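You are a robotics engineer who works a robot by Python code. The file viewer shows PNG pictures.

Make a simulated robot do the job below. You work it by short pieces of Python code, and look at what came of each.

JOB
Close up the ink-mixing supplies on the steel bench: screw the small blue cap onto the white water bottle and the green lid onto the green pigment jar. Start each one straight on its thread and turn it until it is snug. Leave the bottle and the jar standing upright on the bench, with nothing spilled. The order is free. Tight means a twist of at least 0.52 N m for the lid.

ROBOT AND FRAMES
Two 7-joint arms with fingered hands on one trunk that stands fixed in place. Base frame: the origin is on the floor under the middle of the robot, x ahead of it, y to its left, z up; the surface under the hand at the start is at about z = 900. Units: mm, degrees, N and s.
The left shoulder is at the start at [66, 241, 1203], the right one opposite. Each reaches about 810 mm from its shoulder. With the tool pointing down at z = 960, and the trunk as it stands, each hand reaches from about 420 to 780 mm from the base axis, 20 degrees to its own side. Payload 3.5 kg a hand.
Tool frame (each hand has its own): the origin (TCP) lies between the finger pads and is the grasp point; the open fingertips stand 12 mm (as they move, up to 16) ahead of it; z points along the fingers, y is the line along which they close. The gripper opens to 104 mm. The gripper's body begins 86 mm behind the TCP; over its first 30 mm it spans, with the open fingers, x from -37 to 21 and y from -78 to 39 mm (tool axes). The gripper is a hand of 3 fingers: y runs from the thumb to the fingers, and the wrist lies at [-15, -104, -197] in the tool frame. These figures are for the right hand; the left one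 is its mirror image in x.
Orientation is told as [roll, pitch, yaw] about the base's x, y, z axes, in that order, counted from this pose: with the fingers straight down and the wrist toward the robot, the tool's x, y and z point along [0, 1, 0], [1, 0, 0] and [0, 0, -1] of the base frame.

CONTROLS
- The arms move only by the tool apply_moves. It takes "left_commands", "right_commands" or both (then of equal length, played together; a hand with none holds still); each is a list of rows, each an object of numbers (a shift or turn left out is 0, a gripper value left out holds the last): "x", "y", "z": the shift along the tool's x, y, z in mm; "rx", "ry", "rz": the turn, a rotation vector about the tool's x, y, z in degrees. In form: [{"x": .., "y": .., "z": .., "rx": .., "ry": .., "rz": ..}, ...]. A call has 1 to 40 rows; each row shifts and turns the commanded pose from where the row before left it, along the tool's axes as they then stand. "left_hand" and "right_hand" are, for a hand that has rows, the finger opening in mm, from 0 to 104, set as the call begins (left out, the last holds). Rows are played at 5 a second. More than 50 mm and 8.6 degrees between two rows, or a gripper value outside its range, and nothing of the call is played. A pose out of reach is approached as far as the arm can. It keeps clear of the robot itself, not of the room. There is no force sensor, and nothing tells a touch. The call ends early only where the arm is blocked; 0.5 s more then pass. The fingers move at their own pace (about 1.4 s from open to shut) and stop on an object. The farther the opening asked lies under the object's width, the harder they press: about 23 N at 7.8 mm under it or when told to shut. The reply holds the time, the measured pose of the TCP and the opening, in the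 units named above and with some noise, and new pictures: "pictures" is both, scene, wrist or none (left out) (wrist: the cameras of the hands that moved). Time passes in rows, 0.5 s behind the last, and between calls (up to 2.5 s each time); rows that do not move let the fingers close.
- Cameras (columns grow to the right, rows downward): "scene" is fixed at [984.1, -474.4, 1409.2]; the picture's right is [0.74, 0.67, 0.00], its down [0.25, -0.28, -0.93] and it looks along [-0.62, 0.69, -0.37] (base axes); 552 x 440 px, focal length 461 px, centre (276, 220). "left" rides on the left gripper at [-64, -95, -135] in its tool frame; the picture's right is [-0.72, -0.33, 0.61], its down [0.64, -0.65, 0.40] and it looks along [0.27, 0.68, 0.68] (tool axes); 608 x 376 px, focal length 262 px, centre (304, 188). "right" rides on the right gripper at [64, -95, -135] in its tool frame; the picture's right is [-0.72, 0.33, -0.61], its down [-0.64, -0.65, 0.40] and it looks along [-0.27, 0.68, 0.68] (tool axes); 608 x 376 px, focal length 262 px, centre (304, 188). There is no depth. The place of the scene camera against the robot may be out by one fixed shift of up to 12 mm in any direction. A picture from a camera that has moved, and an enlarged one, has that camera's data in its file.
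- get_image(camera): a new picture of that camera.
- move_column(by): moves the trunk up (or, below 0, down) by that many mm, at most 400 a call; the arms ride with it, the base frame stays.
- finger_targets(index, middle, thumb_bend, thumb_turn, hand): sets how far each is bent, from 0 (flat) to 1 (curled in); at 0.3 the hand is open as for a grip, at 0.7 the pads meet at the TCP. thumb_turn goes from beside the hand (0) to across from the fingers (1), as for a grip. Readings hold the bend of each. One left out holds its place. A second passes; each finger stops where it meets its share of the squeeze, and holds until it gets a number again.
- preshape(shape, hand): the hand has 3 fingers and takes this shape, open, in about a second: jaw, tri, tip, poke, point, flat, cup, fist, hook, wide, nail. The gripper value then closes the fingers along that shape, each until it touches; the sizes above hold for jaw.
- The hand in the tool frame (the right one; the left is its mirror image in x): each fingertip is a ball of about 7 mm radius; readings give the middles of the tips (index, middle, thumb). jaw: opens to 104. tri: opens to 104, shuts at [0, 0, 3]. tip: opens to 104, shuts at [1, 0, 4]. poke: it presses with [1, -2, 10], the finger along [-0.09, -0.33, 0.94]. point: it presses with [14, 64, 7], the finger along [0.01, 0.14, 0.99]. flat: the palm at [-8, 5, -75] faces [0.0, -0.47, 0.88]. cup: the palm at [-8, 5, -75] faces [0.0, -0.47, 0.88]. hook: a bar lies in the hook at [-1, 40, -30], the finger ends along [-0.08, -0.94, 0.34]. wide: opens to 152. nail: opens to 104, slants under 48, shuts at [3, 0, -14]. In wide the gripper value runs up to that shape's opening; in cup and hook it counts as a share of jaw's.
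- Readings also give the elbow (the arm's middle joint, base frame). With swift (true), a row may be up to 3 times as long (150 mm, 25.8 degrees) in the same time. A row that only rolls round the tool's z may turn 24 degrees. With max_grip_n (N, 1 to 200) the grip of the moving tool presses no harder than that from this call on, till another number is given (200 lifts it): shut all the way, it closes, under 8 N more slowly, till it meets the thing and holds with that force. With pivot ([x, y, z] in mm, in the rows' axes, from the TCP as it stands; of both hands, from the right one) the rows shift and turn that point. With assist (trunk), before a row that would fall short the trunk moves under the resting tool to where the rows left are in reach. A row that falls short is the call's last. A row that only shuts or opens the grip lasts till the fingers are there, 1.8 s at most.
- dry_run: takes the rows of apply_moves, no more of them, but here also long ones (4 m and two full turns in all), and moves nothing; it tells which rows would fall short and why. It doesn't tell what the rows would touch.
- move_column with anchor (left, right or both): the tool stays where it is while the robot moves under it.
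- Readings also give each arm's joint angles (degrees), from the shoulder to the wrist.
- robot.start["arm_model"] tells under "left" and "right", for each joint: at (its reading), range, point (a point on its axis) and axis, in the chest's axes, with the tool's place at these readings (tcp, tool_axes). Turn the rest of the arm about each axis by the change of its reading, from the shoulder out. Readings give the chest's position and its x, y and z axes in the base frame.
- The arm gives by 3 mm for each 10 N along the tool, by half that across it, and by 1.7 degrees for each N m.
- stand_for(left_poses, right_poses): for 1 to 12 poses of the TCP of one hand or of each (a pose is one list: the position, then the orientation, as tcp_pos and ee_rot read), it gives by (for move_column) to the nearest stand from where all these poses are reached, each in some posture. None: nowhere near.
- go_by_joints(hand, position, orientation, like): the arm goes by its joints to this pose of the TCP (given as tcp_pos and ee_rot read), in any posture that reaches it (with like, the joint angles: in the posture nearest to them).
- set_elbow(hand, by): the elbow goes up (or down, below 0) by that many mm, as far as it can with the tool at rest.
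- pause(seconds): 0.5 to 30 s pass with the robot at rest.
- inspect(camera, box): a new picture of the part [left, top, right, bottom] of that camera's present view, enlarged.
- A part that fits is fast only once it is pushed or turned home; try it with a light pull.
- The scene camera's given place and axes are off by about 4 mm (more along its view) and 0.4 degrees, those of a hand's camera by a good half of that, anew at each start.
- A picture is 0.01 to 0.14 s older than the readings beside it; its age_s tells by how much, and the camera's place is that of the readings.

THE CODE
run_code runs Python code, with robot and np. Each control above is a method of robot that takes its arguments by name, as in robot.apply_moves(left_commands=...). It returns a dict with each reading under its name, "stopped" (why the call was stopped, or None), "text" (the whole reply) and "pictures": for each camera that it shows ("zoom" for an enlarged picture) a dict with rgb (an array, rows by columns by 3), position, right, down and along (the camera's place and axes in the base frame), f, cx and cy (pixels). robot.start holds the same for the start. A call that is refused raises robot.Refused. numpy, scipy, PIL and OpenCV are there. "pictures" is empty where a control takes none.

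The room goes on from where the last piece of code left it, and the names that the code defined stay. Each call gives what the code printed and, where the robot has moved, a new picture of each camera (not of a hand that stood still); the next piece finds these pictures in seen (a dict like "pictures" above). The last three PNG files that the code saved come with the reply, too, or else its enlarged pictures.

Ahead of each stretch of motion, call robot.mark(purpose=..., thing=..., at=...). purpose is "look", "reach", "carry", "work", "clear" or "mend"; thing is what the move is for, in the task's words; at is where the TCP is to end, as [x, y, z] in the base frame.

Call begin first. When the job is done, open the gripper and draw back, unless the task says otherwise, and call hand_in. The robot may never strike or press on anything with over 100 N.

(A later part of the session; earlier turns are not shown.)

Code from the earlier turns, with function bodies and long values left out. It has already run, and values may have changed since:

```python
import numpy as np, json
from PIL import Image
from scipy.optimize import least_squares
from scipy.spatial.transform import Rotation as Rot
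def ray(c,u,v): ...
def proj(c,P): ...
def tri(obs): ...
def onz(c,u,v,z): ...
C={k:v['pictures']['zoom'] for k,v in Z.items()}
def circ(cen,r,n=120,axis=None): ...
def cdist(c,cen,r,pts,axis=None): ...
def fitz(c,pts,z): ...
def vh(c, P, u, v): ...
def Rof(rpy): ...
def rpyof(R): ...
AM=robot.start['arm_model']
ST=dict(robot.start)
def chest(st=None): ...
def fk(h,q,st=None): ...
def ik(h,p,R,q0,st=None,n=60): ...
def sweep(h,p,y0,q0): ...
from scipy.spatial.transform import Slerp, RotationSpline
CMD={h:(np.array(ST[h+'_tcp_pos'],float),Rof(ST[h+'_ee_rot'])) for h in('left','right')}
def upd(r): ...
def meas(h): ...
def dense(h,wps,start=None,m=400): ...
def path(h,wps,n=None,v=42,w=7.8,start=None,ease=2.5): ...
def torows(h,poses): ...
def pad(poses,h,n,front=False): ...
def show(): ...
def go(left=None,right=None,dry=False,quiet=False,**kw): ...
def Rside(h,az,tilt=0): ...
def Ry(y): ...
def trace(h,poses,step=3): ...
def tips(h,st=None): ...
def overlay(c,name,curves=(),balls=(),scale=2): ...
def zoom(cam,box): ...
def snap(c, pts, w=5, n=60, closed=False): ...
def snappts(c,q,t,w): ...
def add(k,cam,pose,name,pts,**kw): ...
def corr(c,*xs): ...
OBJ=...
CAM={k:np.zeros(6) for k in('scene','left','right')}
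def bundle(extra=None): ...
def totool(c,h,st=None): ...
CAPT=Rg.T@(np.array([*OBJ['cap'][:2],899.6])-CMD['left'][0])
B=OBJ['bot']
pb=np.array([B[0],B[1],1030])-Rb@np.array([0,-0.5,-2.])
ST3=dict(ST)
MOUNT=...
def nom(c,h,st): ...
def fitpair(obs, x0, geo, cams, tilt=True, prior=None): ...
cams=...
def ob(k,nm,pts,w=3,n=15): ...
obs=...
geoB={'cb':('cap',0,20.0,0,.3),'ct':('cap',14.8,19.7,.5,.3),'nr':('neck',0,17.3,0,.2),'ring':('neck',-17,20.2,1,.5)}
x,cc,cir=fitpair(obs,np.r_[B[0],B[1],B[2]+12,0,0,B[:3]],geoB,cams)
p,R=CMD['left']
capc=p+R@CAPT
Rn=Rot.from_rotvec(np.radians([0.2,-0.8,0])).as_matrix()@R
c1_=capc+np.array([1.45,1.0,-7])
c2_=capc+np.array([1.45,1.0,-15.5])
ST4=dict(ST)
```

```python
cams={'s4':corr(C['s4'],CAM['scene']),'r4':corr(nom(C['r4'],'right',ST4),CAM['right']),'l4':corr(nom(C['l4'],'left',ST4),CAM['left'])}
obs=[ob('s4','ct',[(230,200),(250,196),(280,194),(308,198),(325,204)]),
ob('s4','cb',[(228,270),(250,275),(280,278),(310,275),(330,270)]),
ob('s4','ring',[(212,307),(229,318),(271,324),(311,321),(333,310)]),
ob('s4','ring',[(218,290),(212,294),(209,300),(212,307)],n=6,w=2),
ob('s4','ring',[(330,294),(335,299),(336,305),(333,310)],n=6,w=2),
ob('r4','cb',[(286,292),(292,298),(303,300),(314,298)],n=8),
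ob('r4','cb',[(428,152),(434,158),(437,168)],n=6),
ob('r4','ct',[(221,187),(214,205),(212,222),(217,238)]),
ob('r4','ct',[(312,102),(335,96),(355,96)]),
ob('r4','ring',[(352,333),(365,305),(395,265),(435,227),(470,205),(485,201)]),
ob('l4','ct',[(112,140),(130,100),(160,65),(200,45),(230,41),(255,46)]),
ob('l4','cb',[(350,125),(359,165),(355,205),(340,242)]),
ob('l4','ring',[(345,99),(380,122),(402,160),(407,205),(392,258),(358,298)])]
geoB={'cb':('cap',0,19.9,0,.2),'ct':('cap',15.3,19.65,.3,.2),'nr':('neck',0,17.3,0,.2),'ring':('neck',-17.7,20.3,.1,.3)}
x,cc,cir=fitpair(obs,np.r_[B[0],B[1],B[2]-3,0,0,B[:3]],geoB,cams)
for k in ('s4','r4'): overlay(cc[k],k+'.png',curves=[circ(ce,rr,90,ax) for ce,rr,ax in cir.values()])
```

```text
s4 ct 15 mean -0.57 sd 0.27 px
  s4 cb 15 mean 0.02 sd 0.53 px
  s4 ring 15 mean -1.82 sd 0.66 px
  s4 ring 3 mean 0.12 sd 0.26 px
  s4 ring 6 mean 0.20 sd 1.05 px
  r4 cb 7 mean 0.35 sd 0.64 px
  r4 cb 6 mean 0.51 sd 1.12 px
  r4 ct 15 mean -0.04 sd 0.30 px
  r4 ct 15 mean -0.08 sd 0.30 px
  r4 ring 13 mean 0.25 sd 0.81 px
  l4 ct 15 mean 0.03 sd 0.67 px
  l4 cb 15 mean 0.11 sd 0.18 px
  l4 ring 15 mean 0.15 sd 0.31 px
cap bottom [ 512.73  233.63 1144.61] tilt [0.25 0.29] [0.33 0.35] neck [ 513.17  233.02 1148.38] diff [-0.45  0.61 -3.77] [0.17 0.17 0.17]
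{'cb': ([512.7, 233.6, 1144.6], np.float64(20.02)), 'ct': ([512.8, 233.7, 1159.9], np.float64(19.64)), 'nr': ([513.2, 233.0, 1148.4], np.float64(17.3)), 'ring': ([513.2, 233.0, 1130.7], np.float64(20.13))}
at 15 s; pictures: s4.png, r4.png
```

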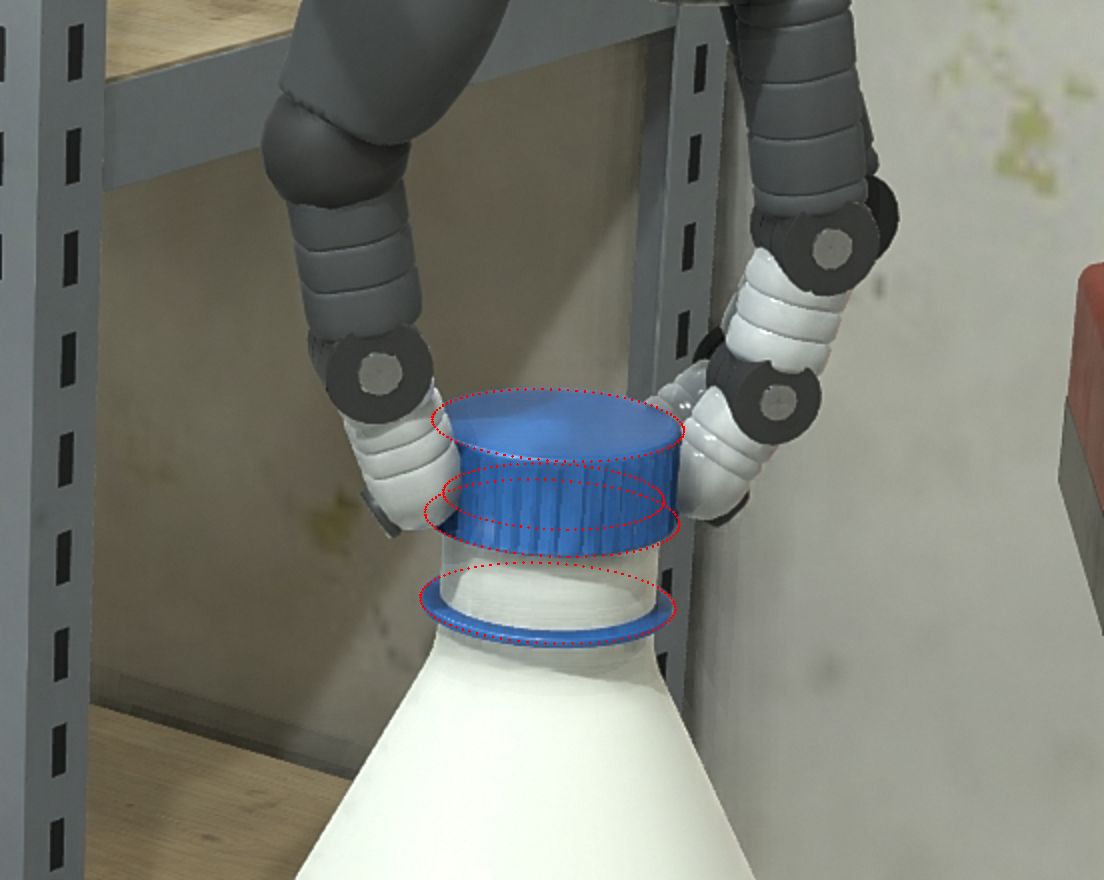

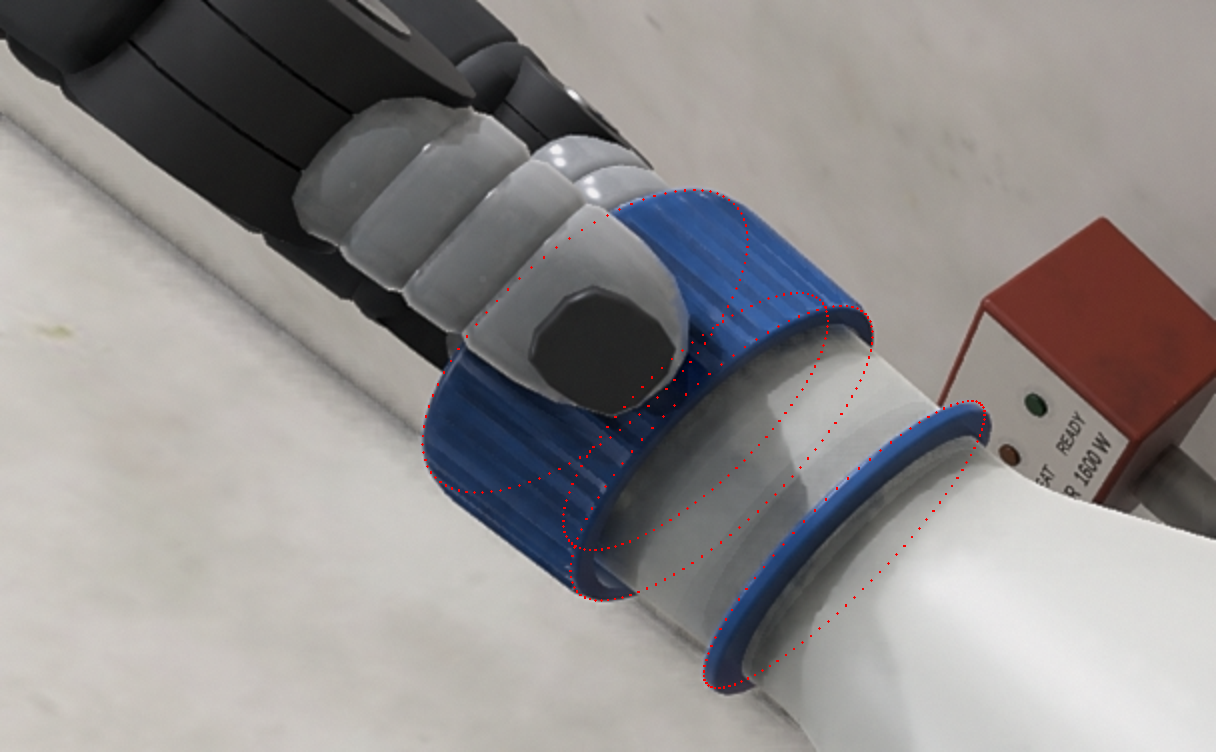

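```python
p,R=CMD['left']
robot.mark(purpose='carry',thing='small blue cap',at=(p+[0.3,-0.5,-8]).round(1).tolist())
r=go(left=[(p+[0.3,-0.5,-2],R),(p+[0.3,-0.5,-5],R),(p+[0.3,-0.5,-8],R)])
ST5=dict(ST)
C['s5']=zoom('scene',[295,145,387,218])
C['r5']=zoom('right',[20,30,230,170])
C['l5']=zoom('left',[262,200,404,288])
```

```text
left pos [ 515.9  232.  1151.2] rot [-0.7, -0.8, 55.2] err [1.  0.1 2. ] [ 0.05 -0.23  0.2 ] open 28.8 
   tips [[-6.3, 20.7, 4.2], [10.1, 21.1, 4.2], [0.0, -25.6, 3.5]] q [130.5, 34.9, -106.2, 102.1, 82.8, -105.0, 114.2] elbow [288.9, 391.3, 1342.7]
right pos [ 512.4  234.8 1029.7] rot [89.8, -0.1, 4.9] err [-0.4 -0.  -0.3] [-0.19 -0.12 -0.1 ] open 74.9 
   tips [[5.9, 44.2, 4.0], [-11.0, 45.0, 5.2], [-0.3, -44.7, 2.7]] q [46.1, -3.6, -56.6, 77.6, 31.4, -12.2, 89.1] elbow [266.6, -197.8, 980.8]
t 16.3 stopped None chest [44.8, 0.0, 1205.7]
at 16 s; pictures: scene, left, 050_zoom.png, 051_zoom.png, 052_zoom.png
```

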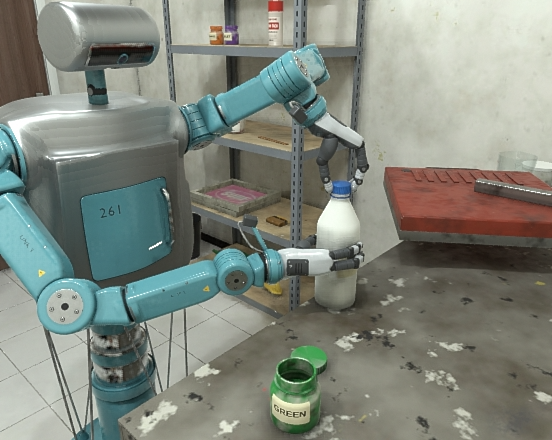

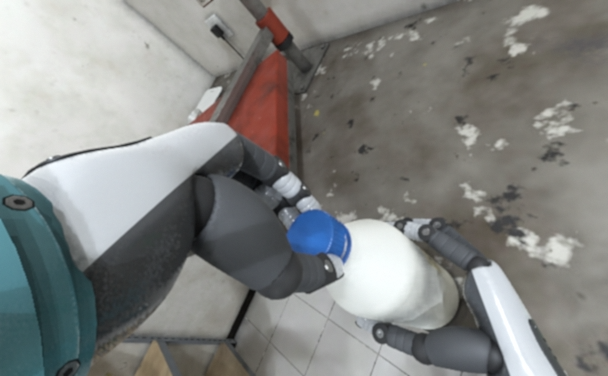

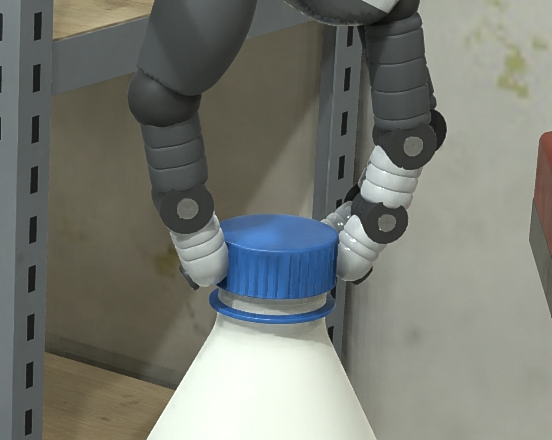

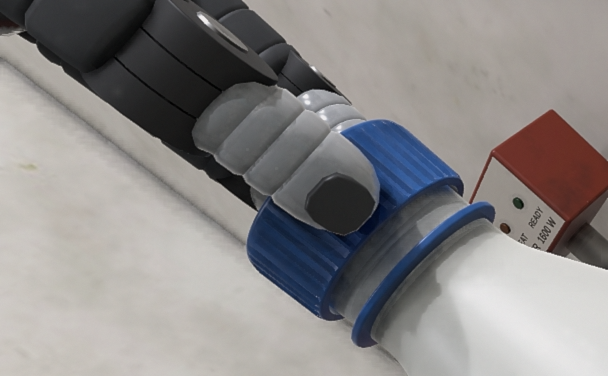

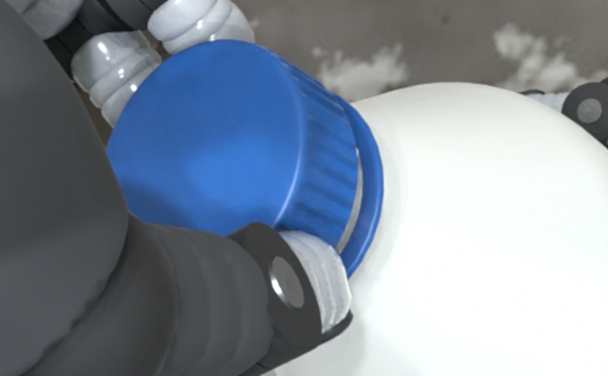

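```python
def twist(h,axis_xy,deg,dz=0,w=8.4,ease=2.0,start=None):
    p,R=start or CMD[h];n=1
    prof=lambda n:np.minimum(1,np.minimum((np.arange(n)+.5)/ease,(n-np.arange(n)-.5)/ease))
    while prof(n).sum()*w<abs(deg):n+=1
    s=np.cumsum(prof(n))/prof(n).sum();a=np.array([*axis_xy,0.]);out=[]
    for t in s:
        Q=Rot.from_euler('z',deg*t,degrees=True).as_matrix()
        out.append((a+Q@(p-a)+[0,0,dz*t],Q@R))
    return out
p,R=CMD['left'];print(p,p+R@CAPT)
AXB=np.array([513.2,233.0])
L=twist('left',AXB,-170,-1.2)
r_=go(left=L,dry=True)
assert 'every row is in reach' in r_['text']
robot.mark(purpose='work',thing='small blue cap',at=L[-1][0].round(1).tolist())
r=go(left=L)
ST6=dict(ST)
C['s6']=zoom('scene',[295,145,387,218])
C['r6']=zoom('right',[20,30,230,170])
C['l6']=zoom('left',[262,200,404,288])
```

```text
[ 514.91019181  231.90583728 1149.18429802] [ 514.20996329  233.30378159 1135.97803315]
every row is in reach
left fingertips at the last pose, as now bent (base frame): [[497.0, 217.0, 1144.0], [512.0, 210.0, 1143.0], [520.0, 257.0, 1144.0]]
left pos [ 511.   233.2 1149.4] rot [-0.6, -0.9, -115.1] err [-0.3 -0.6  1.4] [-0.23  0.17 -0.1 ] open 28.5 
   tips [[-7.4, 21.0, 4.5], [10.1, 21.1, 4.2], [0.0, -25.1, 3.2]] q [111.1, 37.5, -87.0, 59.7, 133.0, -103.8, -81.6] elbow [313.6, 402.3, 1267.3]
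right pos [ 511.2  235.7 1030.3] rot [89.8, 0.0, 4.9] err [-1.6  0.9  0.3] [-0.2  -0.02 -0.1 ] open 74.4 
   tips [[5.3, 43.8, 3.6], [-11.0, 45.0, 5.2], [-0.3, -44.7, 2.7]] q [46.1, -3.6, -56.7, 77.3, 31.5, -11.9, 89.0] elbow [265.4, -195.2, 981.7]
t 21.4 stopped None chest [43.7, -0.0, 1206.6]
at 21 s; pictures: scene, left, 056_zoom.png, 057_zoom.png, 058_zoom.png
```

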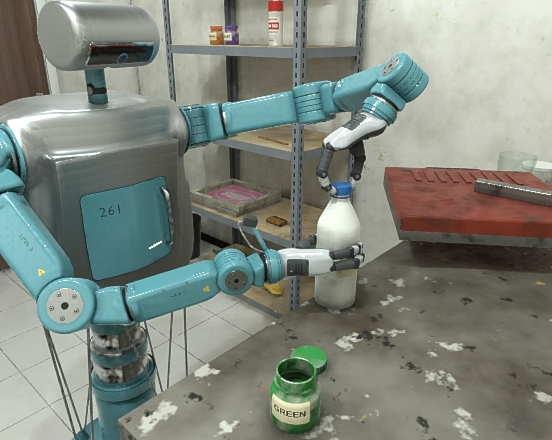

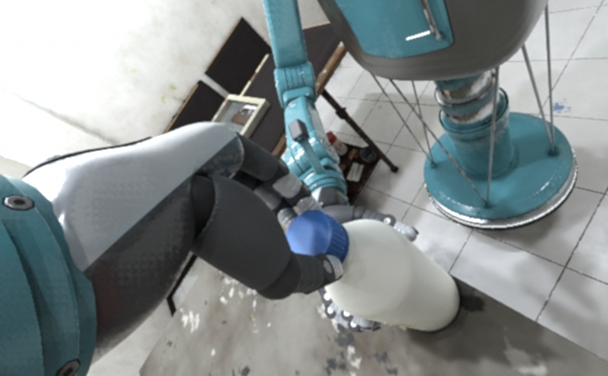

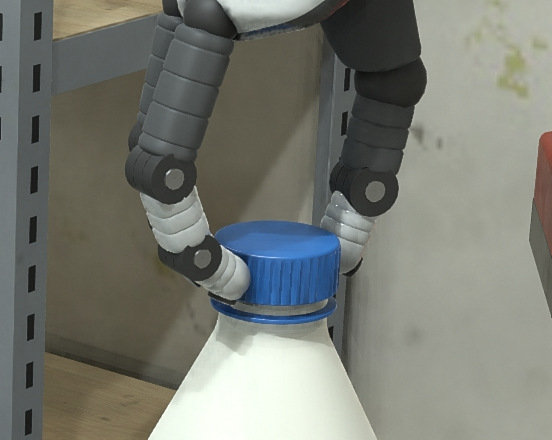

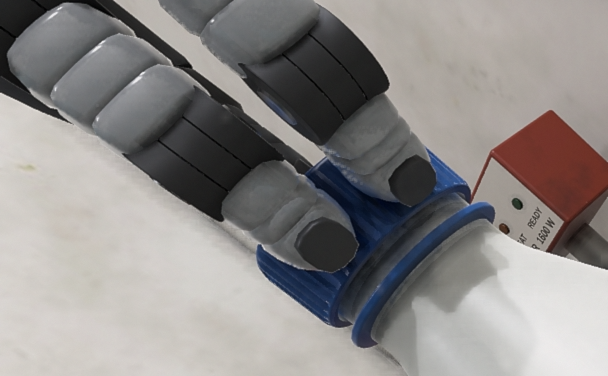

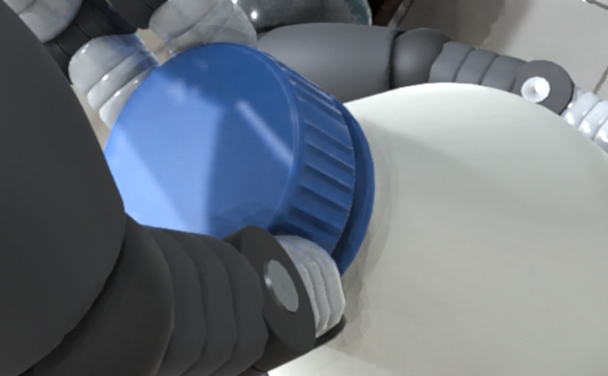

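```python
def rollback(h,axis_xy,off,z,yaw0,yaw1,w=20):
    # first row: level the tool while the fingers open; then pure rolls; last row centres on the cap
    p,R=CMD[h]
    pe=np.array([*axis_xy,z])-Ry(yaw1)@np.array([*off,0])
    pm=(p+pe)/2
    out=[(p,R),(pm,Ry(yaw0+4))]
    deg=yaw1-3-(yaw0+4);n=1;ease=2.0
    prof=lambda n:np.minimum(1,np.minimum((np.arange(n)+.8)/ease,(n-np.arange(n)-.2)/ease))
    while prof(n).sum()*w<abs(deg):n+=1
    for t in np.cumsum(prof(n))/prof(n).sum(): out.append((pm,Ry(yaw0+4+deg*t)))
    out.append((pe,Ry(yaw1)))
    return out
L=rollback('left',AXB,(1.5,0),1148.6,-115,55)
print(torows('left',L))
r_=go(left=L,dry=True)
assert 'every row is in reach' in r_['text']
robot.mark(purpose='reach',thing='small blue cap',at=L[-1][0].round(1).tolist())
r=go(left=L,left_hand=58)
C['s7']=zoom('scene',[295,145,387,218])
C['r7']=zoom('right',[20,30,230,170])
C['l7']=zoom('left',[262,200,404,288])
```

```text
[{'x': 0.0}, {'x': 1.7499, 'y': 0.0913, 'z': -0.3234, 'rx': 0.6036, 'ry': 0.5621, 'rz': -3.9999}, {'rz': -7.5814}, {'rz': -17.0581}, {'rz': -18.9535}, {'rz': -18.9535}, {'rz': -18.9535}, {'rz': -18.9535}, {'rz': -18.9535}, {'rz': -18.9535}, {'rz': -17.0581}, {'rz': -7.5814}, {'x': -1.7277, 'y': 0.3086, 'z': -0.3079, 'rz': -3.0}]
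every row is in reach
left fingertips at the last pose, as now bent (base frame): [[532.0, 245.0, 1144.0], [517.0, 256.0, 1144.0], [500.0, 212.0, 1145.0]]
left pos [ 514.7  231.7 1147.8] rot [-0.2, 0.2, 55.1] err [ 0.3 -0.4 -0.8] [-0.28 -0.05  0.1 ] open 57.3 
   tips [[-5.9, 35.7, 4.2], [11.4, 36.2, 3.9], [-0.3, -37.7, 2.7]] q [134.8, 33.8, -112.1, 101.8, 86.6, -100.7, 114.0] elbow [281.3, 388.2, 1356.4]
right pos [ 511.3  235.7 1030.3] rot [89.8, 0.0, 5.0] err [-1.5  0.9  0.3] [-0.2  -0.02 -0.  ] open 74.4 
   tips [[5.6, 44.3, 3.9], [-11.0, 45.0, 5.2], [-0.3, -44.7, 2.7]] q [46.0, -3.6, -56.5, 77.8, 31.7, -12.4, 88.6] elbow [262.5, -198.0, 980.3]
t 25.5 stopped None chest [45.0, -0.2, 1205.7]
at 26 s; pictures: scene, left, 062_zoom.png, 063_zoom.png, 064_zoom.png
```

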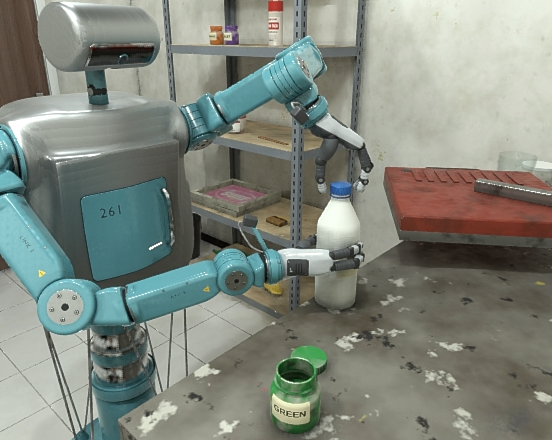

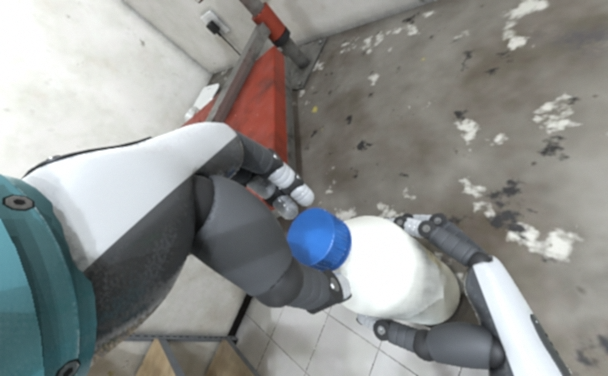

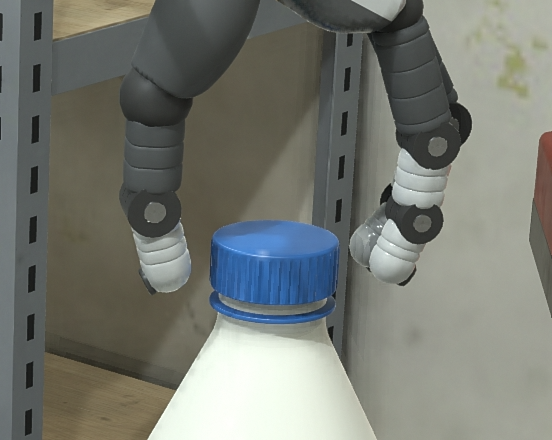

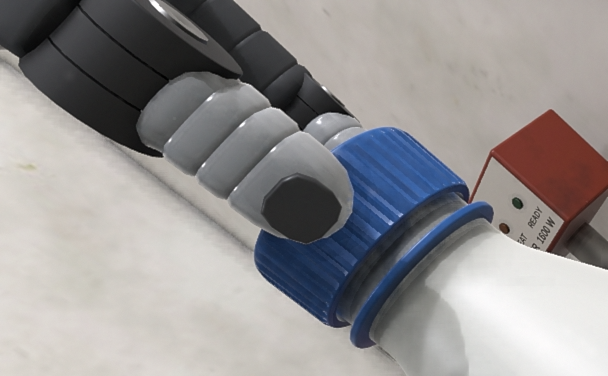

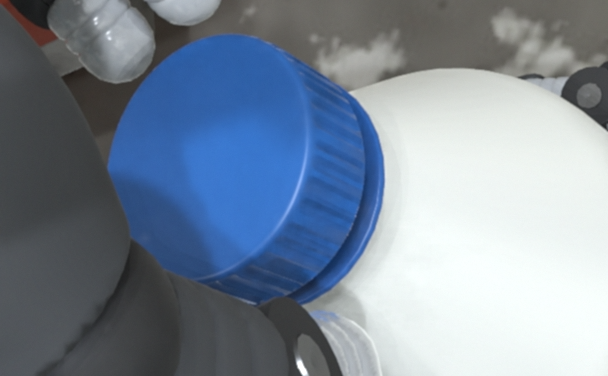

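```python
robot.mark(purpose='work',thing='small blue cap',at=CMD['left'][0].round(1).tolist())
r=go(left=[CMD['left']],left_hand=0)
C['l8a']=zoom('left',[280,200,382,263]);C['s8a']=zoom('scene',[300,225,392,298])
L=twist('left',AXB,-110,-1.2)
r=go(left=L)
C['s8b']=zoom('scene',[300,225,392,298])
C['l8b']=zoom('left',[280,200,382,263])
C['s8']=zoom('scene',[295,145,387,218])
def side(keys,name='a.png',crop=None,cols=2):
    ims=[np.asarray(C[k]['rgb']) for k in keys]
    H=max(i.shape[0] for i in ims);W=max(i.shape[1] for i in ims);rows=-(-len(ims)//cols)
    o=np.zeros((H*rows,W*cols,3),np.uint8)
    for j,i in enumerate(ims):o[j//cols*H:j//cols*H+i.shape[0],j%cols*W:j%cols*W+i.shape[1]]=i
    Image.fromarray(o).save(name)
side(['l8a','l8b','s8a','s8b','s7','s8'])
```

```text
left pos [ 513.9  231.4 1148. ] rot [-0.1, 0.2, 55.0] err [-0.5 -0.7 -0.6] [-0.22  0.03  0.  ] open 32.3 
   tips [[-5.9, 20.6, 4.1], [11.8, 20.7, 4.1], [0.8, -26.4, 3.5]] q [134.8, 33.9, -112.2, 101.9, 86.6, -100.6, 113.9] elbow [282.3, 386.4, 1356.5]
right pos [ 511.3  235.5 1030.2] rot [89.8, -0.1, 5.0] err [-1.5  0.7  0.2] [-0.19 -0.12 -0.  ] open 74.9 
   tips [[5.6, 44.3, 3.9], [-11.0, 45.0, 5.2], [-0.5, -46.4, 3.1]] q [46.0, -3.6, -56.5, 77.8, 31.7, -12.3, 88.6] elbow [265.5, -200.3, 979.9]
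t 27.1 stopped None chest [45.2, -0.3, 1205.6]
left pos [ 511.5  231.9 1146.5] rot [-0.2, -0.3, -54.4] err [-0.5 -0.2 -0.9] [-0.36 -0.01  0.6 ] open 28.6 
   tips [[-5.4, 23.4, 4.1], [10.9, 18.9, 2.5], [-4.7, -25.3, 2.9]] q [120.5, 57.2, -95.7, 96.3, 113.7, -66.3, -15.4] elbow [238.9, 480.3, 1276.1]
right pos [ 511.2  235.3 1030.5] rot [89.9, -0.4, 4.4] err [-1.6  0.5  0.5] [-0.07 -0.41 -0.6 ] open 73.3 
   tips [[5.3, 43.2, 3.8], [-11.7, 43.9, 4.6], [0.1, -46.6, 3.0]] q [45.0, -4.1, -55.8, 77.6, 30.5, -12.2, 88.2] elbow [260.7, -193.0, 977.4]
t 30.8 stopped None chest [44.8, -0.4, 1208.4]
at 31 s; pictures: scene, left, a.png
```

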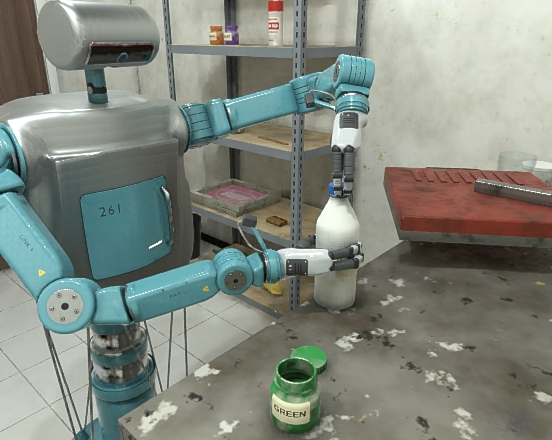

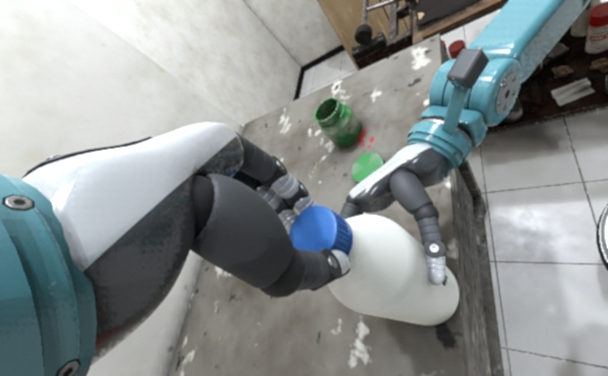

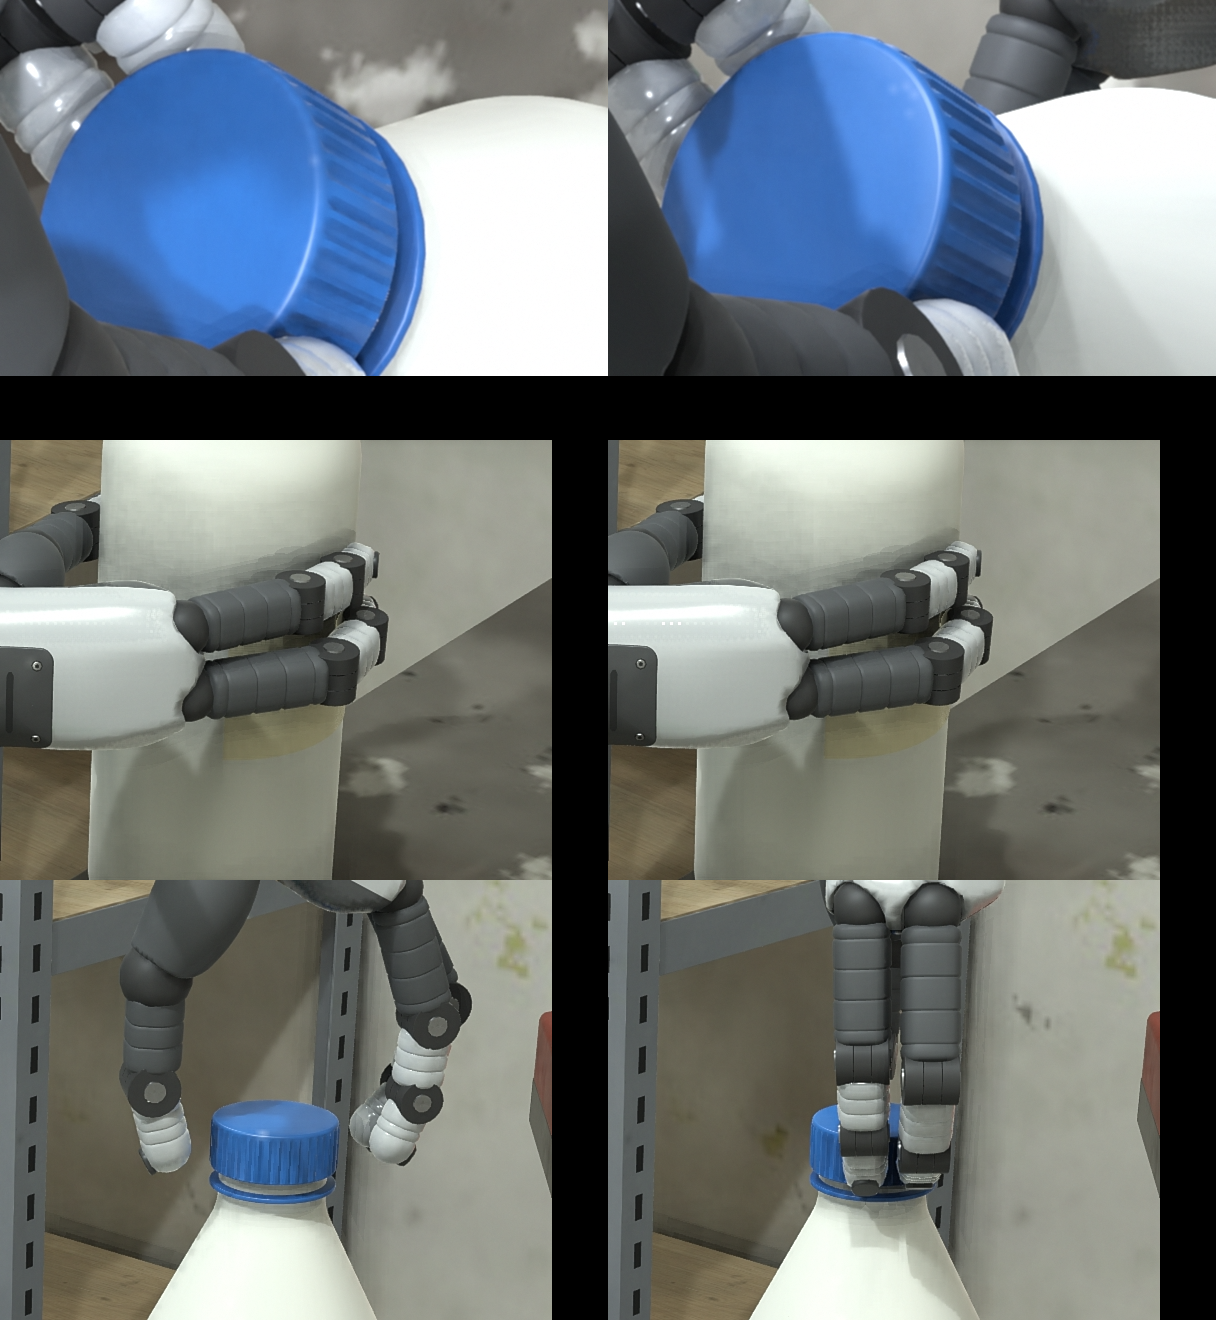

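```python
L=twist('left',AXB,-18,0,w=6)
L=[(p+R@np.array([1.5*(i+1)/len(L),0,0]),R) for i,(p,R) in enumerate(L)]
robot.mark(purpose='work',thing='small blue cap',at=L[-1][0].round(1).tolist())
r=go(left=L)
C['s9b']=zoom('scene',[300,225,392,298])
C['l9b']=zoom('left',[280,200,382,263])
C['s9']=zoom('scene',[295,145,387,218])
C['r9']=zoom('right',[20,30,230,170])
side(['l8b','l9b','s8b','s9b','r9','s9'])
```

```text
left pos [ 513.9  232.3 1146. ] rot [0.0, -0.3, -71.8] err [ 0.7 -0.7 -1.4] [-0.29 -0.09  1.2 ] open 27.3 
   tips [[-4.2, 22.9, 5.1], [10.7, 19.5, 4.2], [-3.8, -23.6, 2.7]] q [117.5, 53.3, -93.6, 86.6, 124.1, -73.5, -38.1] elbow [255.7, 465.7, 1274.5]
right pos [ 511.3  235.7 1029.8] rot [89.9, -0.3, 3.9] err [-1.5  0.9 -0.2] [-0.08 -0.31 -1.1 ] open 72.5 
   tips [[5.3, 43.2, 3.8], [-11.6, 44.1, 3.6], [0.7, -46.9, 3.1]] q [44.1, -4.7, -54.8, 77.9, 29.4, -12.8, 88.0] elbow [257.7, -192.4, 977.1]
t 32.2 stopped None chest [44.8, -0.4, 1208.1]
at 32 s; pictures: scene, left, a.png
```

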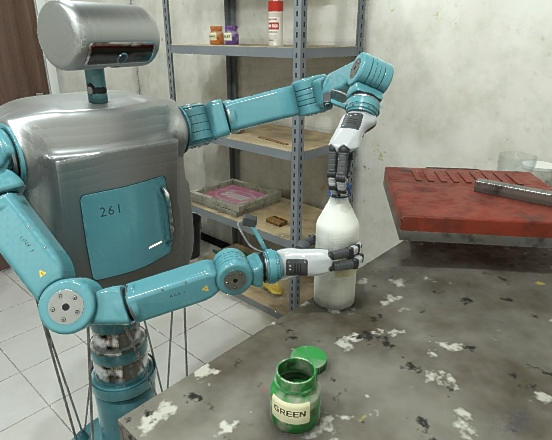

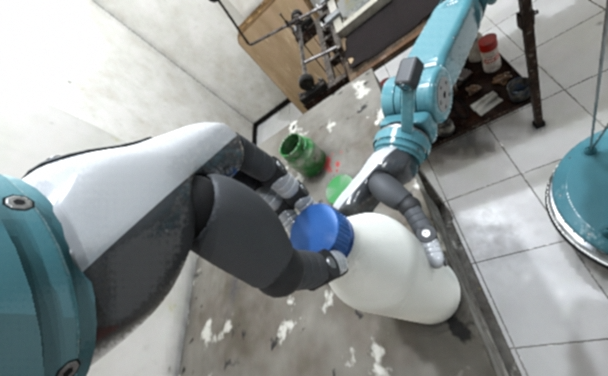

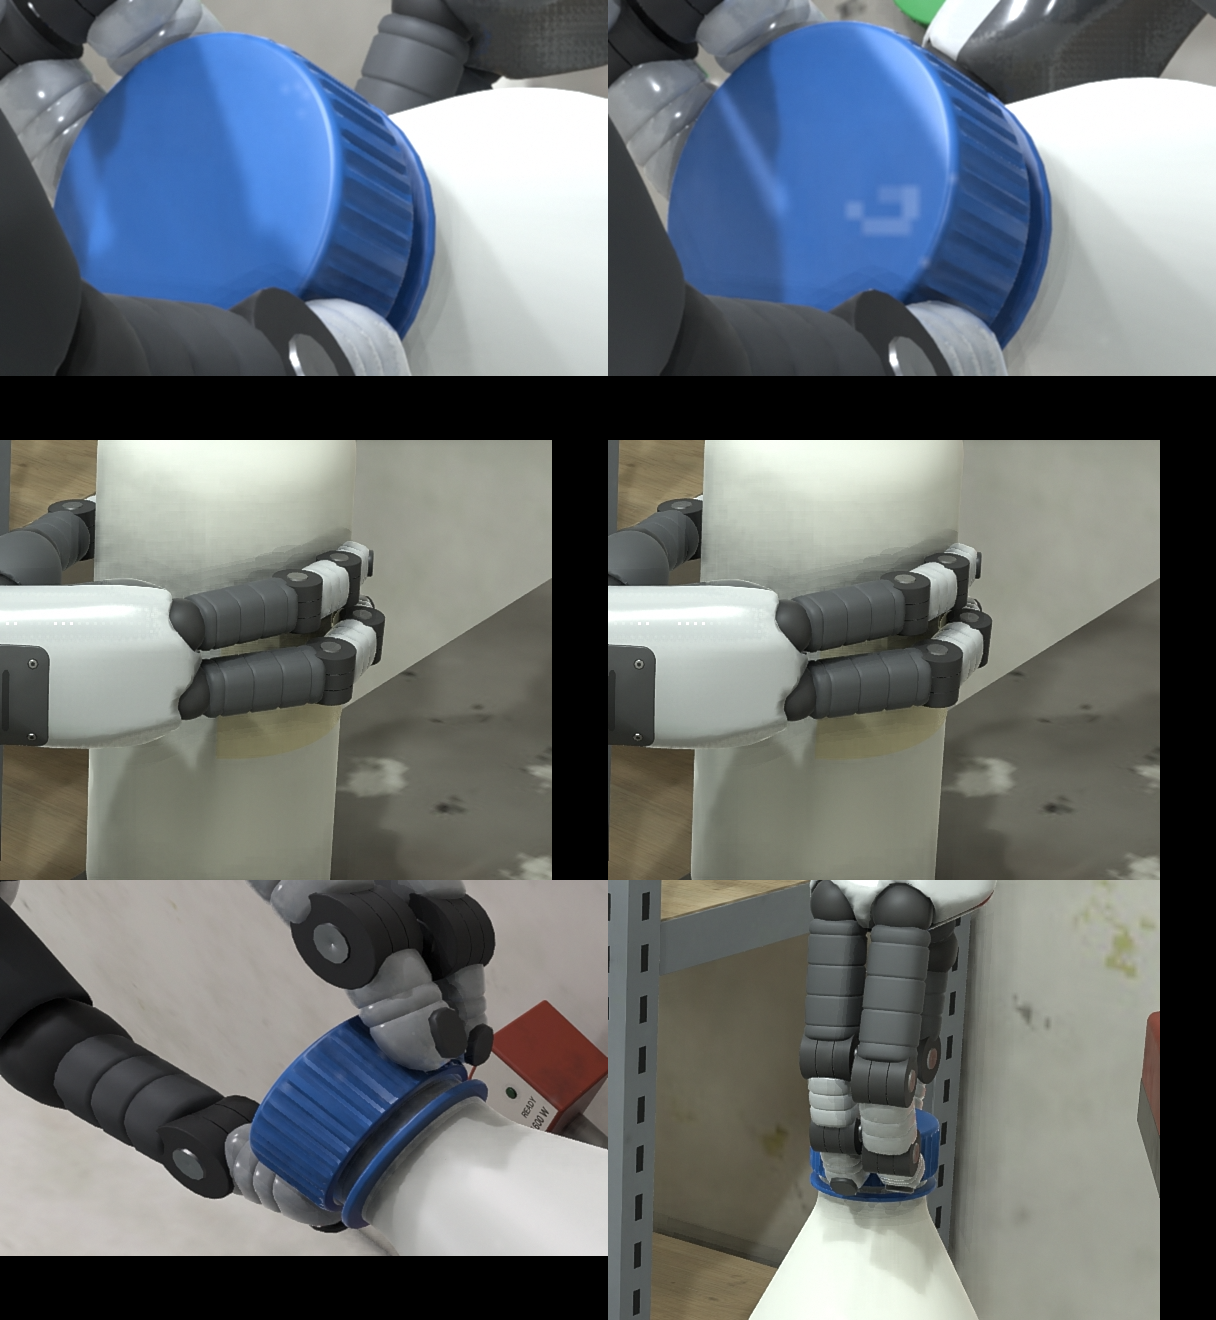

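```python
def spheres(h,p,R,q,op):
    oy=op/2+7;sg=1 if h=='right' else -1
    S=[(6,oy,3,8),(-11,oy,4,8),(10,oy*.6+27,-25,11),(-17,oy*.6+27,-25,11),(9,oy*.3+33,-50,11),(-17,oy*.3+33,-50,11),(8,28,-75,13),(-18,28,-75,13),
       (0,-oy,2,8),(3,-oy*.8-10,-20,10),(5,-oy*.4-28,-50,14),(7,-48,-85,18),(-8,0,-95,28),(-10,-35,-120,32),(-12,-60,-145,38),(-15,-85,-172,42),(-15,-104,-197,52),(64,-95,-135,25),(40,-95,-160,15)]
    S=np.array(S,float);S[:,0]*=sg
    out=np.c_[p+S[:,:3]@R.T,S[:,3]]
    pts=fk(h,q)[2]
    arm=[np.r_[pts[5]+(pts[3]-pts[5])*t,42] for t in np.linspace(.15,1,8)]+[np.r_[pts[3]+(pts[1]-pts[3])*t,48] for t in np.linspace(0,.8,6)]
    return np.vstack([out,arm])
def cyl(S,xy,r,z1):
    d=np.hypot(S[:,0]-xy[0],S[:,1]-xy[1])-r;e=S[:,2]-z1
    return np.where((d>0)&(e>0),np.hypot(d,e),np.maximum(d,e))-S[:,3]
def check(L,Rr,opl,opr,q0=None,step=2):
    n=max(len(L),len(Rr));L=pad(L,'left',n);Rr=pad(Rr,'right',n)
    q=q0 or {h:np.array(ST[h+'_joint angles']) for h in('left','right')};q=dict(q)
    for i in range(n):
        S={};es={}
        for h,ps,op in(('left',L,opl),('right',Rr,opr)):
            q[h],es[h]=ik(h,*ps[i],q[h]);S[h]=spheres(h,*ps[i],q[h],op)
        if i%step and i<n-1:continue
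        s='%2d'%i
        for h in S:
            b=np.minimum(cyl(S[h],AXB,42.5,1100),cyl(S[h],AXB,21,1151));j=np.minimum(cyl(S[h],OBJ['jar'][:2],37,962),cyl(S[h],OBJ['jar'][:2],31,983))
            dx=468-S[h][:,0];dz=S[h][:,2]-900;be=np.where((dx>0)&(dz>0),np.hypot(dx,dz),np.maximum(dx,dz))-S[h][:,3]
            s+=' | %s %s bot %d(%d) jar %d(%d) bench %d(%d) e%.3f'%(h[0],np.round((L if h=='left' else Rr)[i][0]).astype(int),b.min(),b.argmin(),j.min(),j.argmin(),be.min(),be.argmin(),es[h])
        D=np.linalg.norm(S['left'][:,None,:3]-S['right'][None,:,:3],axis=2)-S['left'][:,None,3]-S['right'][None,:,3]
        print(s,'| hh %d'%D.min(),np.unravel_index(D.argmin(),D.shape)[0],np.unravel_index(D.argmin(),D.shape)[1])
    print({h:np.round(q[h]) for h in q},{h:np.round(fk(h,q[h])[2][3]) for h in q})
    return q
pl,Rl=CMD['left'];pr,Rr_=CMD['right']
LID=OBJ['lid'];JAR=OBJ['jar']
LA=[CMD['left']]*2+path('left',[(pl+[0,0,32],Rl),([505,215,1215],Ry(-45)),([490,150,1215],Ry(15))])
Rlid=Ry(30)
plid=np.array([LID[0],LID[1],912.8])-Rlid@np.array([-1.5,0,0])
RA=[CMD['right']]*2+path('right',[(pr-Rr_@np.array([0,0,65]),Rr_),([565,85,1025],Rof([48,0,15])),(plid+[0,0,50],Rlid)])
print(len(LA),len(RA));qA=check(LA,RA,58,104)
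r_=go(left=LA,right=RA,dry=True)
# stage B
RB=path('right',[(plid+[0,0,45],Rlid),(plid+[12,-22,98],Ry(42)),([650,-55,1014],Ry(58)),([JAR[0],JAR[1],1007],Ry(62))],start=(plid,Rlid))
Rh=Rside('left',-48,18);ph=np.array([JAR[0],JAR[1],930])-Rh@np.array([0,-0.5,-2])
mid=Rot.from_matrix(Ry(15));mid=Slerp([0,1],Rot.from_matrix([Ry(15),Rh]))(0.6).as_matrix()
LB=path('left',[([540,70,1075],mid),(ph-Rh@np.array([0,0,75])+[0,0,8],Rh),(ph,Rh)],start=LA[-1])
LB=[LA[-1]]*3+LB
print(len(LB),len(RB));qB=check(LB,RB,104,60,qA)
RC=twist('right',JAR[:2],-107,0,start=(np.array([JAR[0],JAR[1],982.]),Ry(62)))
qC=check([LB[-1]],RC,73,82,qB)
```

```text
17 18
 0 | l [ 513  233 1147] bot 6(8) jar 301(1) bench 235(1) e0.000 | r [ 513  235 1030] bot 7(9) jar 167(16) bench 70(16) e0.000 | hh 91 1 4
 2 | l [ 513  233 1155] bot 7(8) jar 305(1) bench 243(1) e0.000 | r [ 513  227 1030] bot 8(1) jar 164(16) bench 70(16) e0.000 | hh 100 1 4
 4 | l [ 512  231 1195] bot 36(1) jar 328(1) bench 283(1) e0.000 | r [ 520  164 1030] bot 37(1) jar 133(12) bench 73(16) e0.000 | hh 147 1 0
 6 | l [ 507  220 1213] bot 53(8) jar 334(0) bench 301(1) e0.000 | r [ 535  125 1029] bot 70(8) jar 105(12) bench 110(3) e0.000 | hh 174 1 2
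 8 | l [ 502  207 1215] bot 56(1) jar 330(0) bench 303(1) e0.000 | r [ 554   99 1027] bot 95(8) jar 95(12) bench 108(1) e0.000 | hh 165 0 17
10 | l [ 499  193 1215] bot 57(1) jar 325(0) bench 303(1) e0.000 | r [ 569   78 1023] bot 119(8) jar 95(7) bench 105(1) e0.000 | hh 145 0 17
12 | l [ 495  177 1215] bot 59(1) jar 320(0) bench 303(1) e0.000 | r [ 581   60 1010] bot 138(0) jar 90(5) bench 94(1) e0.000 | hh 131 0 17
14 | l [ 491  158 1215] bot 63(1) jar 315(0) bench 303(1) e0.000 | r [592  46 987] bot 139(17) jar 81(3) bench 74(1) e0.000 | hh 117 8 17
16 | l [ 490  150 1215] bot 65(1) jar 313(0) bench 303(1) e0.000 | r [598  38 966] bot 124(17) jar 77(3) bench 53(1) e0.000 | hh 117 8 17
17 | l [ 490  150 1215] bot 65(1) jar 313(0) bench 303(1) e0.000 | r [599  37 963] bot 122(17) jar 76(3) bench 50(1) e0.000 | hh 119 8 17
{'left': array([ 145.,   33., -109.,  106.,   93.,  -84.,   83.]), 'right': array([  99.,    9., -102.,   73.,   70.,  -50.,   45.])} {'left': array([ 250.,  382., 1398.]), 'right': array([ 367., -260., 1209.])}
every row is in reach
left fingertips at the last pose, as now bent (base frame): [[513.0, 151.0, 1209.0], [505.0, 165.0, 1210.0], [467.0, 140.0, 1211.0]]
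right fingertips at the last pose, as now bent (base frame): [[633.0, 64.0, 959.0], [643.0, 49.0, 959.0], [558.0, 15.0, 960.0]]
18 8
 0 | l [ 490  150 1215] bot 66(1) jar 309(0) bench 303(1) e0.000 | r [599  37 921] bot 122(17) jar 58(12) bench 8(1) e0.000 | hh 146 8 16
 2 | l [ 490  150 1215] bot 66(1) jar 309(0) bench 303(1) e0.000 | r [602  33 983] bot 136(17) jar 70(1) bench 71(1) e0.000 | hh 117 8 17
 4 | l [ 493  143 1199] bot 58(1) jar 295(0) bench 287(1) e0.000 | r [ 627  -13 1013] bot 191(2) jar 32(8) bench 101(1) e0.000 | hh 159 8 17
 6 | l [ 505  121 1157] bot 52(3) jar 254(0) bench 244(8) e0.000 | r [ 655  -63 1010] bot 240(2) jar 17(1) bench 98(1) e0.000 | hh 190 0 6
 8 | l [ 524   93 1112] bot 47(7) jar 205(0) bench 197(8) e0.000 | r [ 657  -67 1007] bot 243(2) jar 13(1) bench 95(1) e0.000 | hh 157 0 4
10 | l [ 546   62 1063] bot 43(12) jar 152(0) bench 148(1) e0.000 | r [ 657  -67 1007] bot 243(2) jar 13(1) bench 95(1) e0.000 | hh 114 0 4
12 | l [ 576   25 1005] bot 68(21) jar 92(0) bench 88(1) e0.000 | r [ 657  -67 1007] bot 243(2) jar 13(1) bench 95(1) e0.000 | hh 71 0 2
14 | l [616 -20 956] bot 72(22) jar 37(0) bench 36(1) e0.000 | r [ 657  -67 1007] bot 243(2) jar 13(1) bench 95(1) e0.000 | hh 48 0 0
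16 | l [654 -63 932] bot 77(23) jar 13(8) bench 12(1) e0.000 | r [ 657  -67 1007] bot 243(2) jar 13(1) bench 95(1) e0.000 | hh 41 4 0
17 | l [659 -68 929] bot 80(23) jar 11(9) bench 9(1) e0.000 | r [ 657  -67 1007] bot 243(2) jar 13(1) bench 95(1) e0.000 | hh 40 4 0
{'left': array([ 64.,   6., -86.,  70., -21., -55., 172.]), 'right': array([ 95.,  13., -85.,  42., 107., -61., -38.])} {'left': array([ 320.,  242., 1042.]), 'right': array([ 365., -279., 1198.])}
 0 | l [659 -68 929] bot 80(23) jar -1(8) bench 9(1) e0.000 | r [657 -67 982] bot 242(2) jar 8(8) bench 70(1) e0.000 | hh 14 2 0
 2 | l [659 -68 929] bot 80(23) jar -1(8) bench 9(1) e0.000 | r [657 -67 982] bot 254(2) jar 8(8) bench 70(1) e0.000 | hh 15 2 0
 4 | l [659 -68 929] bot 80(23) jar -1(8) bench 9(1) e0.000 | r [657 -67 982] bot 224(17) jar 9(8) bench 69(1) e0.000 | hh 21 2 0
 6 | l [659 -68 929] bot 80(23) jar -1(8) bench 9(1) e0.000 | r [657 -67 982] bot 194(17) jar 8(8) bench 70(1) e0.000 | hh 14 10 8
 8 | l [659 -68 929] bot 80(23) jar -1(8) bench 9(1) e0.000 | r [657 -67 982] bot 169(17) jar 8(8) bench 69(1) e0.000 | hh 11 10 8
10 | l [659 -68 929] bot 80(23) jar -1(8) bench 9(1) e0.000 | r [657 -67 982] bot 154(17) jar 9(8) bench 70(1) e0.000 | hh 15 10 8
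12 | l [659 -68 929] bot 80(23) jar -1(8) bench 9(1) e0.000 | r [657 -67 982] bot 152(17) jar 8(8) bench 70(1) e0.000 | hh 17 12 8
14 | l [659 -68 929] bot 80(23) jar -1(8) bench 9(1) e0.000 | r [657 -67 982] bot 157(17) jar 9(8) bench 70(1) e0.000 | hh 15 12 8
{'left': array([ 64.,   6., -86.,  70., -21., -55., 172.]), 'right': array([ 102.,   -6., -110.,   43.,   71.,  -83.,   97.])} {'left': array([ 320.,  242., 1042.]), 'right': array([ 362., -184., 1220.])}
at 32 s; pictures: scene
```

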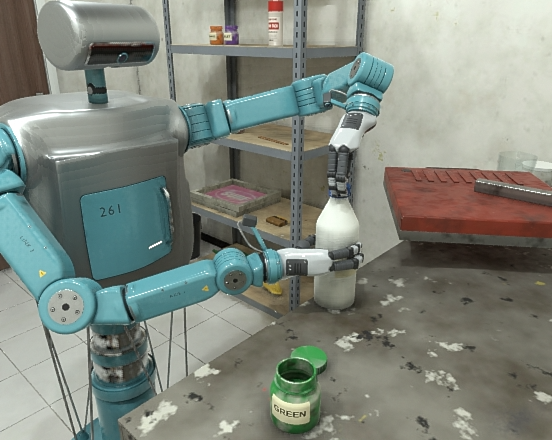

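```python
def ik_elbow(h,p,R,q0,ez):
    rg=np.array(AM[h]['range'])
    def f(q):
        pp,RR,pts,_=fk(h,q);return np.r_[(p-pp),200*Rot.from_matrix(R@RR.T).as_rotvec(),0.05*(pts[3][2]-ez)]
    s=least_squares(f,np.clip(q0,rg[:,0]+.1,rg[:,1]-.1),bounds=(rg[:,0],rg[:,1]));return s.x,np.linalg.norm(s.fun[:6])
for az in(-48,-56,-64,-72):
  for tl in(18,):
    Rh=Rside('left',az,tl);ph=np.array([JAR[0],JAR[1],930])-Rh@np.array([0,-0.5,-2])
    for ez in(990,1040,1100,1160):
        q,e=ik_elbow('left',ph,Rh,qB['left'],ez);S=spheres('left',ph,Rh,q,74)
        b=np.minimum(cyl(S,AXB,42.5,1100),cyl(S,AXB,21,1151))
        print(az,tl,np.round(q),round(e,1),np.round(fk('left',q)[2][3]),np.round(fk('left',q)[2][5]),'bottle',round(b.min()))
for az in(-48,-60):
    Rh=Rside('left',az,18);ph=np.array([JAR[0],JAR[1],930])-Rh@np.array([0,-0.5,-2])
    mid=Slerp([0,1],Rot.from_matrix([Ry(15),Rh]))(0.6).as_matrix()
    LB=path('left',[([540,70,1075],mid),(ph-Rh@np.array([0,0,75])+[0,0,8],Rh),(ph,Rh)],start=LA[-1])
    r_=go(left=LA+LB,dry=True)
RB=path('right',[(plid+[0,0,45],Rlid),([650,-55,1014],Ry(58)),([JAR[0],JAR[1],1007],Ry(62))],start=(plid,Rlid))
RC=twist('right',JAR[:2],-120,0,start=(np.array([JAR[0],JAR[1],982.]),Ry(65)))
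r_=go(right=RA[2::2]+[(plid,Rlid)]+RB+[(np.array([JAR[0],JAR[1],982.]),Ry(65))]+RC,dry=True)
```

```text
-48 18 [ 49.   1. -61.  70. -32. -47. 153.] 0.0 [277. 222. 990.] [453.   5. 976.] bottle 106
-48 18 [ 64.   6. -85.  70. -22. -55. 171.] 0.0 [ 318.  242. 1040.] [453.   5. 976.] bottle 81
-48 18 [ 64.   6. -86.  70. -21. -55. 172.] 0.3 [ 320.  242. 1043.] [453.   5. 976.] bottle 80
-48 18 [ 64.   6. -86.  70. -21. -55. 172.] 0.6 [ 320.  242. 1043.] [453.   5. 977.] bottle 79
-56 18 [ 49.   5. -59.  71. -26. -37. 146.] 0.0 [277. 240. 990.] [465.  33. 976.] bottle 86
-56 18 [ 63.  10. -83.  71. -22. -44. 169.] 0.0 [ 317.  262. 1040.] [465.  33. 976.] bottle 65
-56 18 [ 66.  10. -87.  71. -21. -45. 172.] 0.3 [ 323.  263. 1049.] [465.  33. 976.] bottle 62
-56 18 [ 66.  10. -88.  71. -20. -45. 172.] 0.6 [ 323.  263. 1050.] [465.  33. 977.] bottle 62
-64 18 [ 49.   6. -55.  70. -15. -27. 133.] 0.0 [277. 250. 990.] [480.  58. 976.] bottle 66
-64 18 [ 63.  12. -81.  70. -21. -32. 165.] 0.0 [ 316.  276. 1040.] [480.  58. 976.] bottle 48
-64 18 [ 67.  12. -87.  70. -21. -33. 172.] 0.2 [ 325.  277. 1055.] [480.  58. 976.] bottle 44
-64 18 [ 67.  13. -88.  70. -21. -33. 172.] 0.6 [ 325.  277. 1055.] [480.  58. 977.] bottle 44
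-72 18 [ 48.   6. -50.  67.  11. -18. 102.] 0.0 [277. 251. 990.] [499.  82. 976.] bottle 44
-72 18 [ 63.  13. -78.  67. -18. -19. 158.] 0.0 [ 315.  282. 1040.] [499.  82. 976.] bottle 28
-72 18 [ 67.  14. -86.  67. -23. -21. 172.] 0.2 [ 325.  285. 1058.] [499.  82. 976.] bottle 24
-72 18 [ 68.  14. -87.  67. -23. -21. 172.] 0.6 [ 326.  285. 1059.] [500.  82. 977.] bottle 24
left hand would fall short: row 26, 27, 28, 29, 30, 31, 32 (row 26: the arm would meet the other arm; short by 3.0 mm and 1.0 degrees; the last pose is in reach with the trunk moved by 50.0 mm; with assist the robot looks for a place from which the rows are in reach)
left fingertips at the last pose, as now bent (base frame): [[679.0, -57.0, 931.0], [672.0, -56.0, 916.0], [643.0, -87.0, 931.0]]
left hand would fall short: row 27, 28, 29, 30, 31 (row 27: the arm would meet the other arm; short by 36.0 mm and 6.0 degrees; the last pose is in reach with the trunk moved by 50.0 mm; with assist the robot looks for a place from which the rows are in reach)
left fingertips at the last pose, as now bent (base frame): [[681.0, -63.0, 931.0], [674.0, -59.0, 916.0], [639.0, -84.0, 931.0]]
every row is in reach
right fingertips at the last pose, as now bent (base frame): [[686.0, -98.0, 978.0], [672.0, -110.0, 978.0], [631.0, -28.0, 979.0]]
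at 32 s; pictures: scene
```

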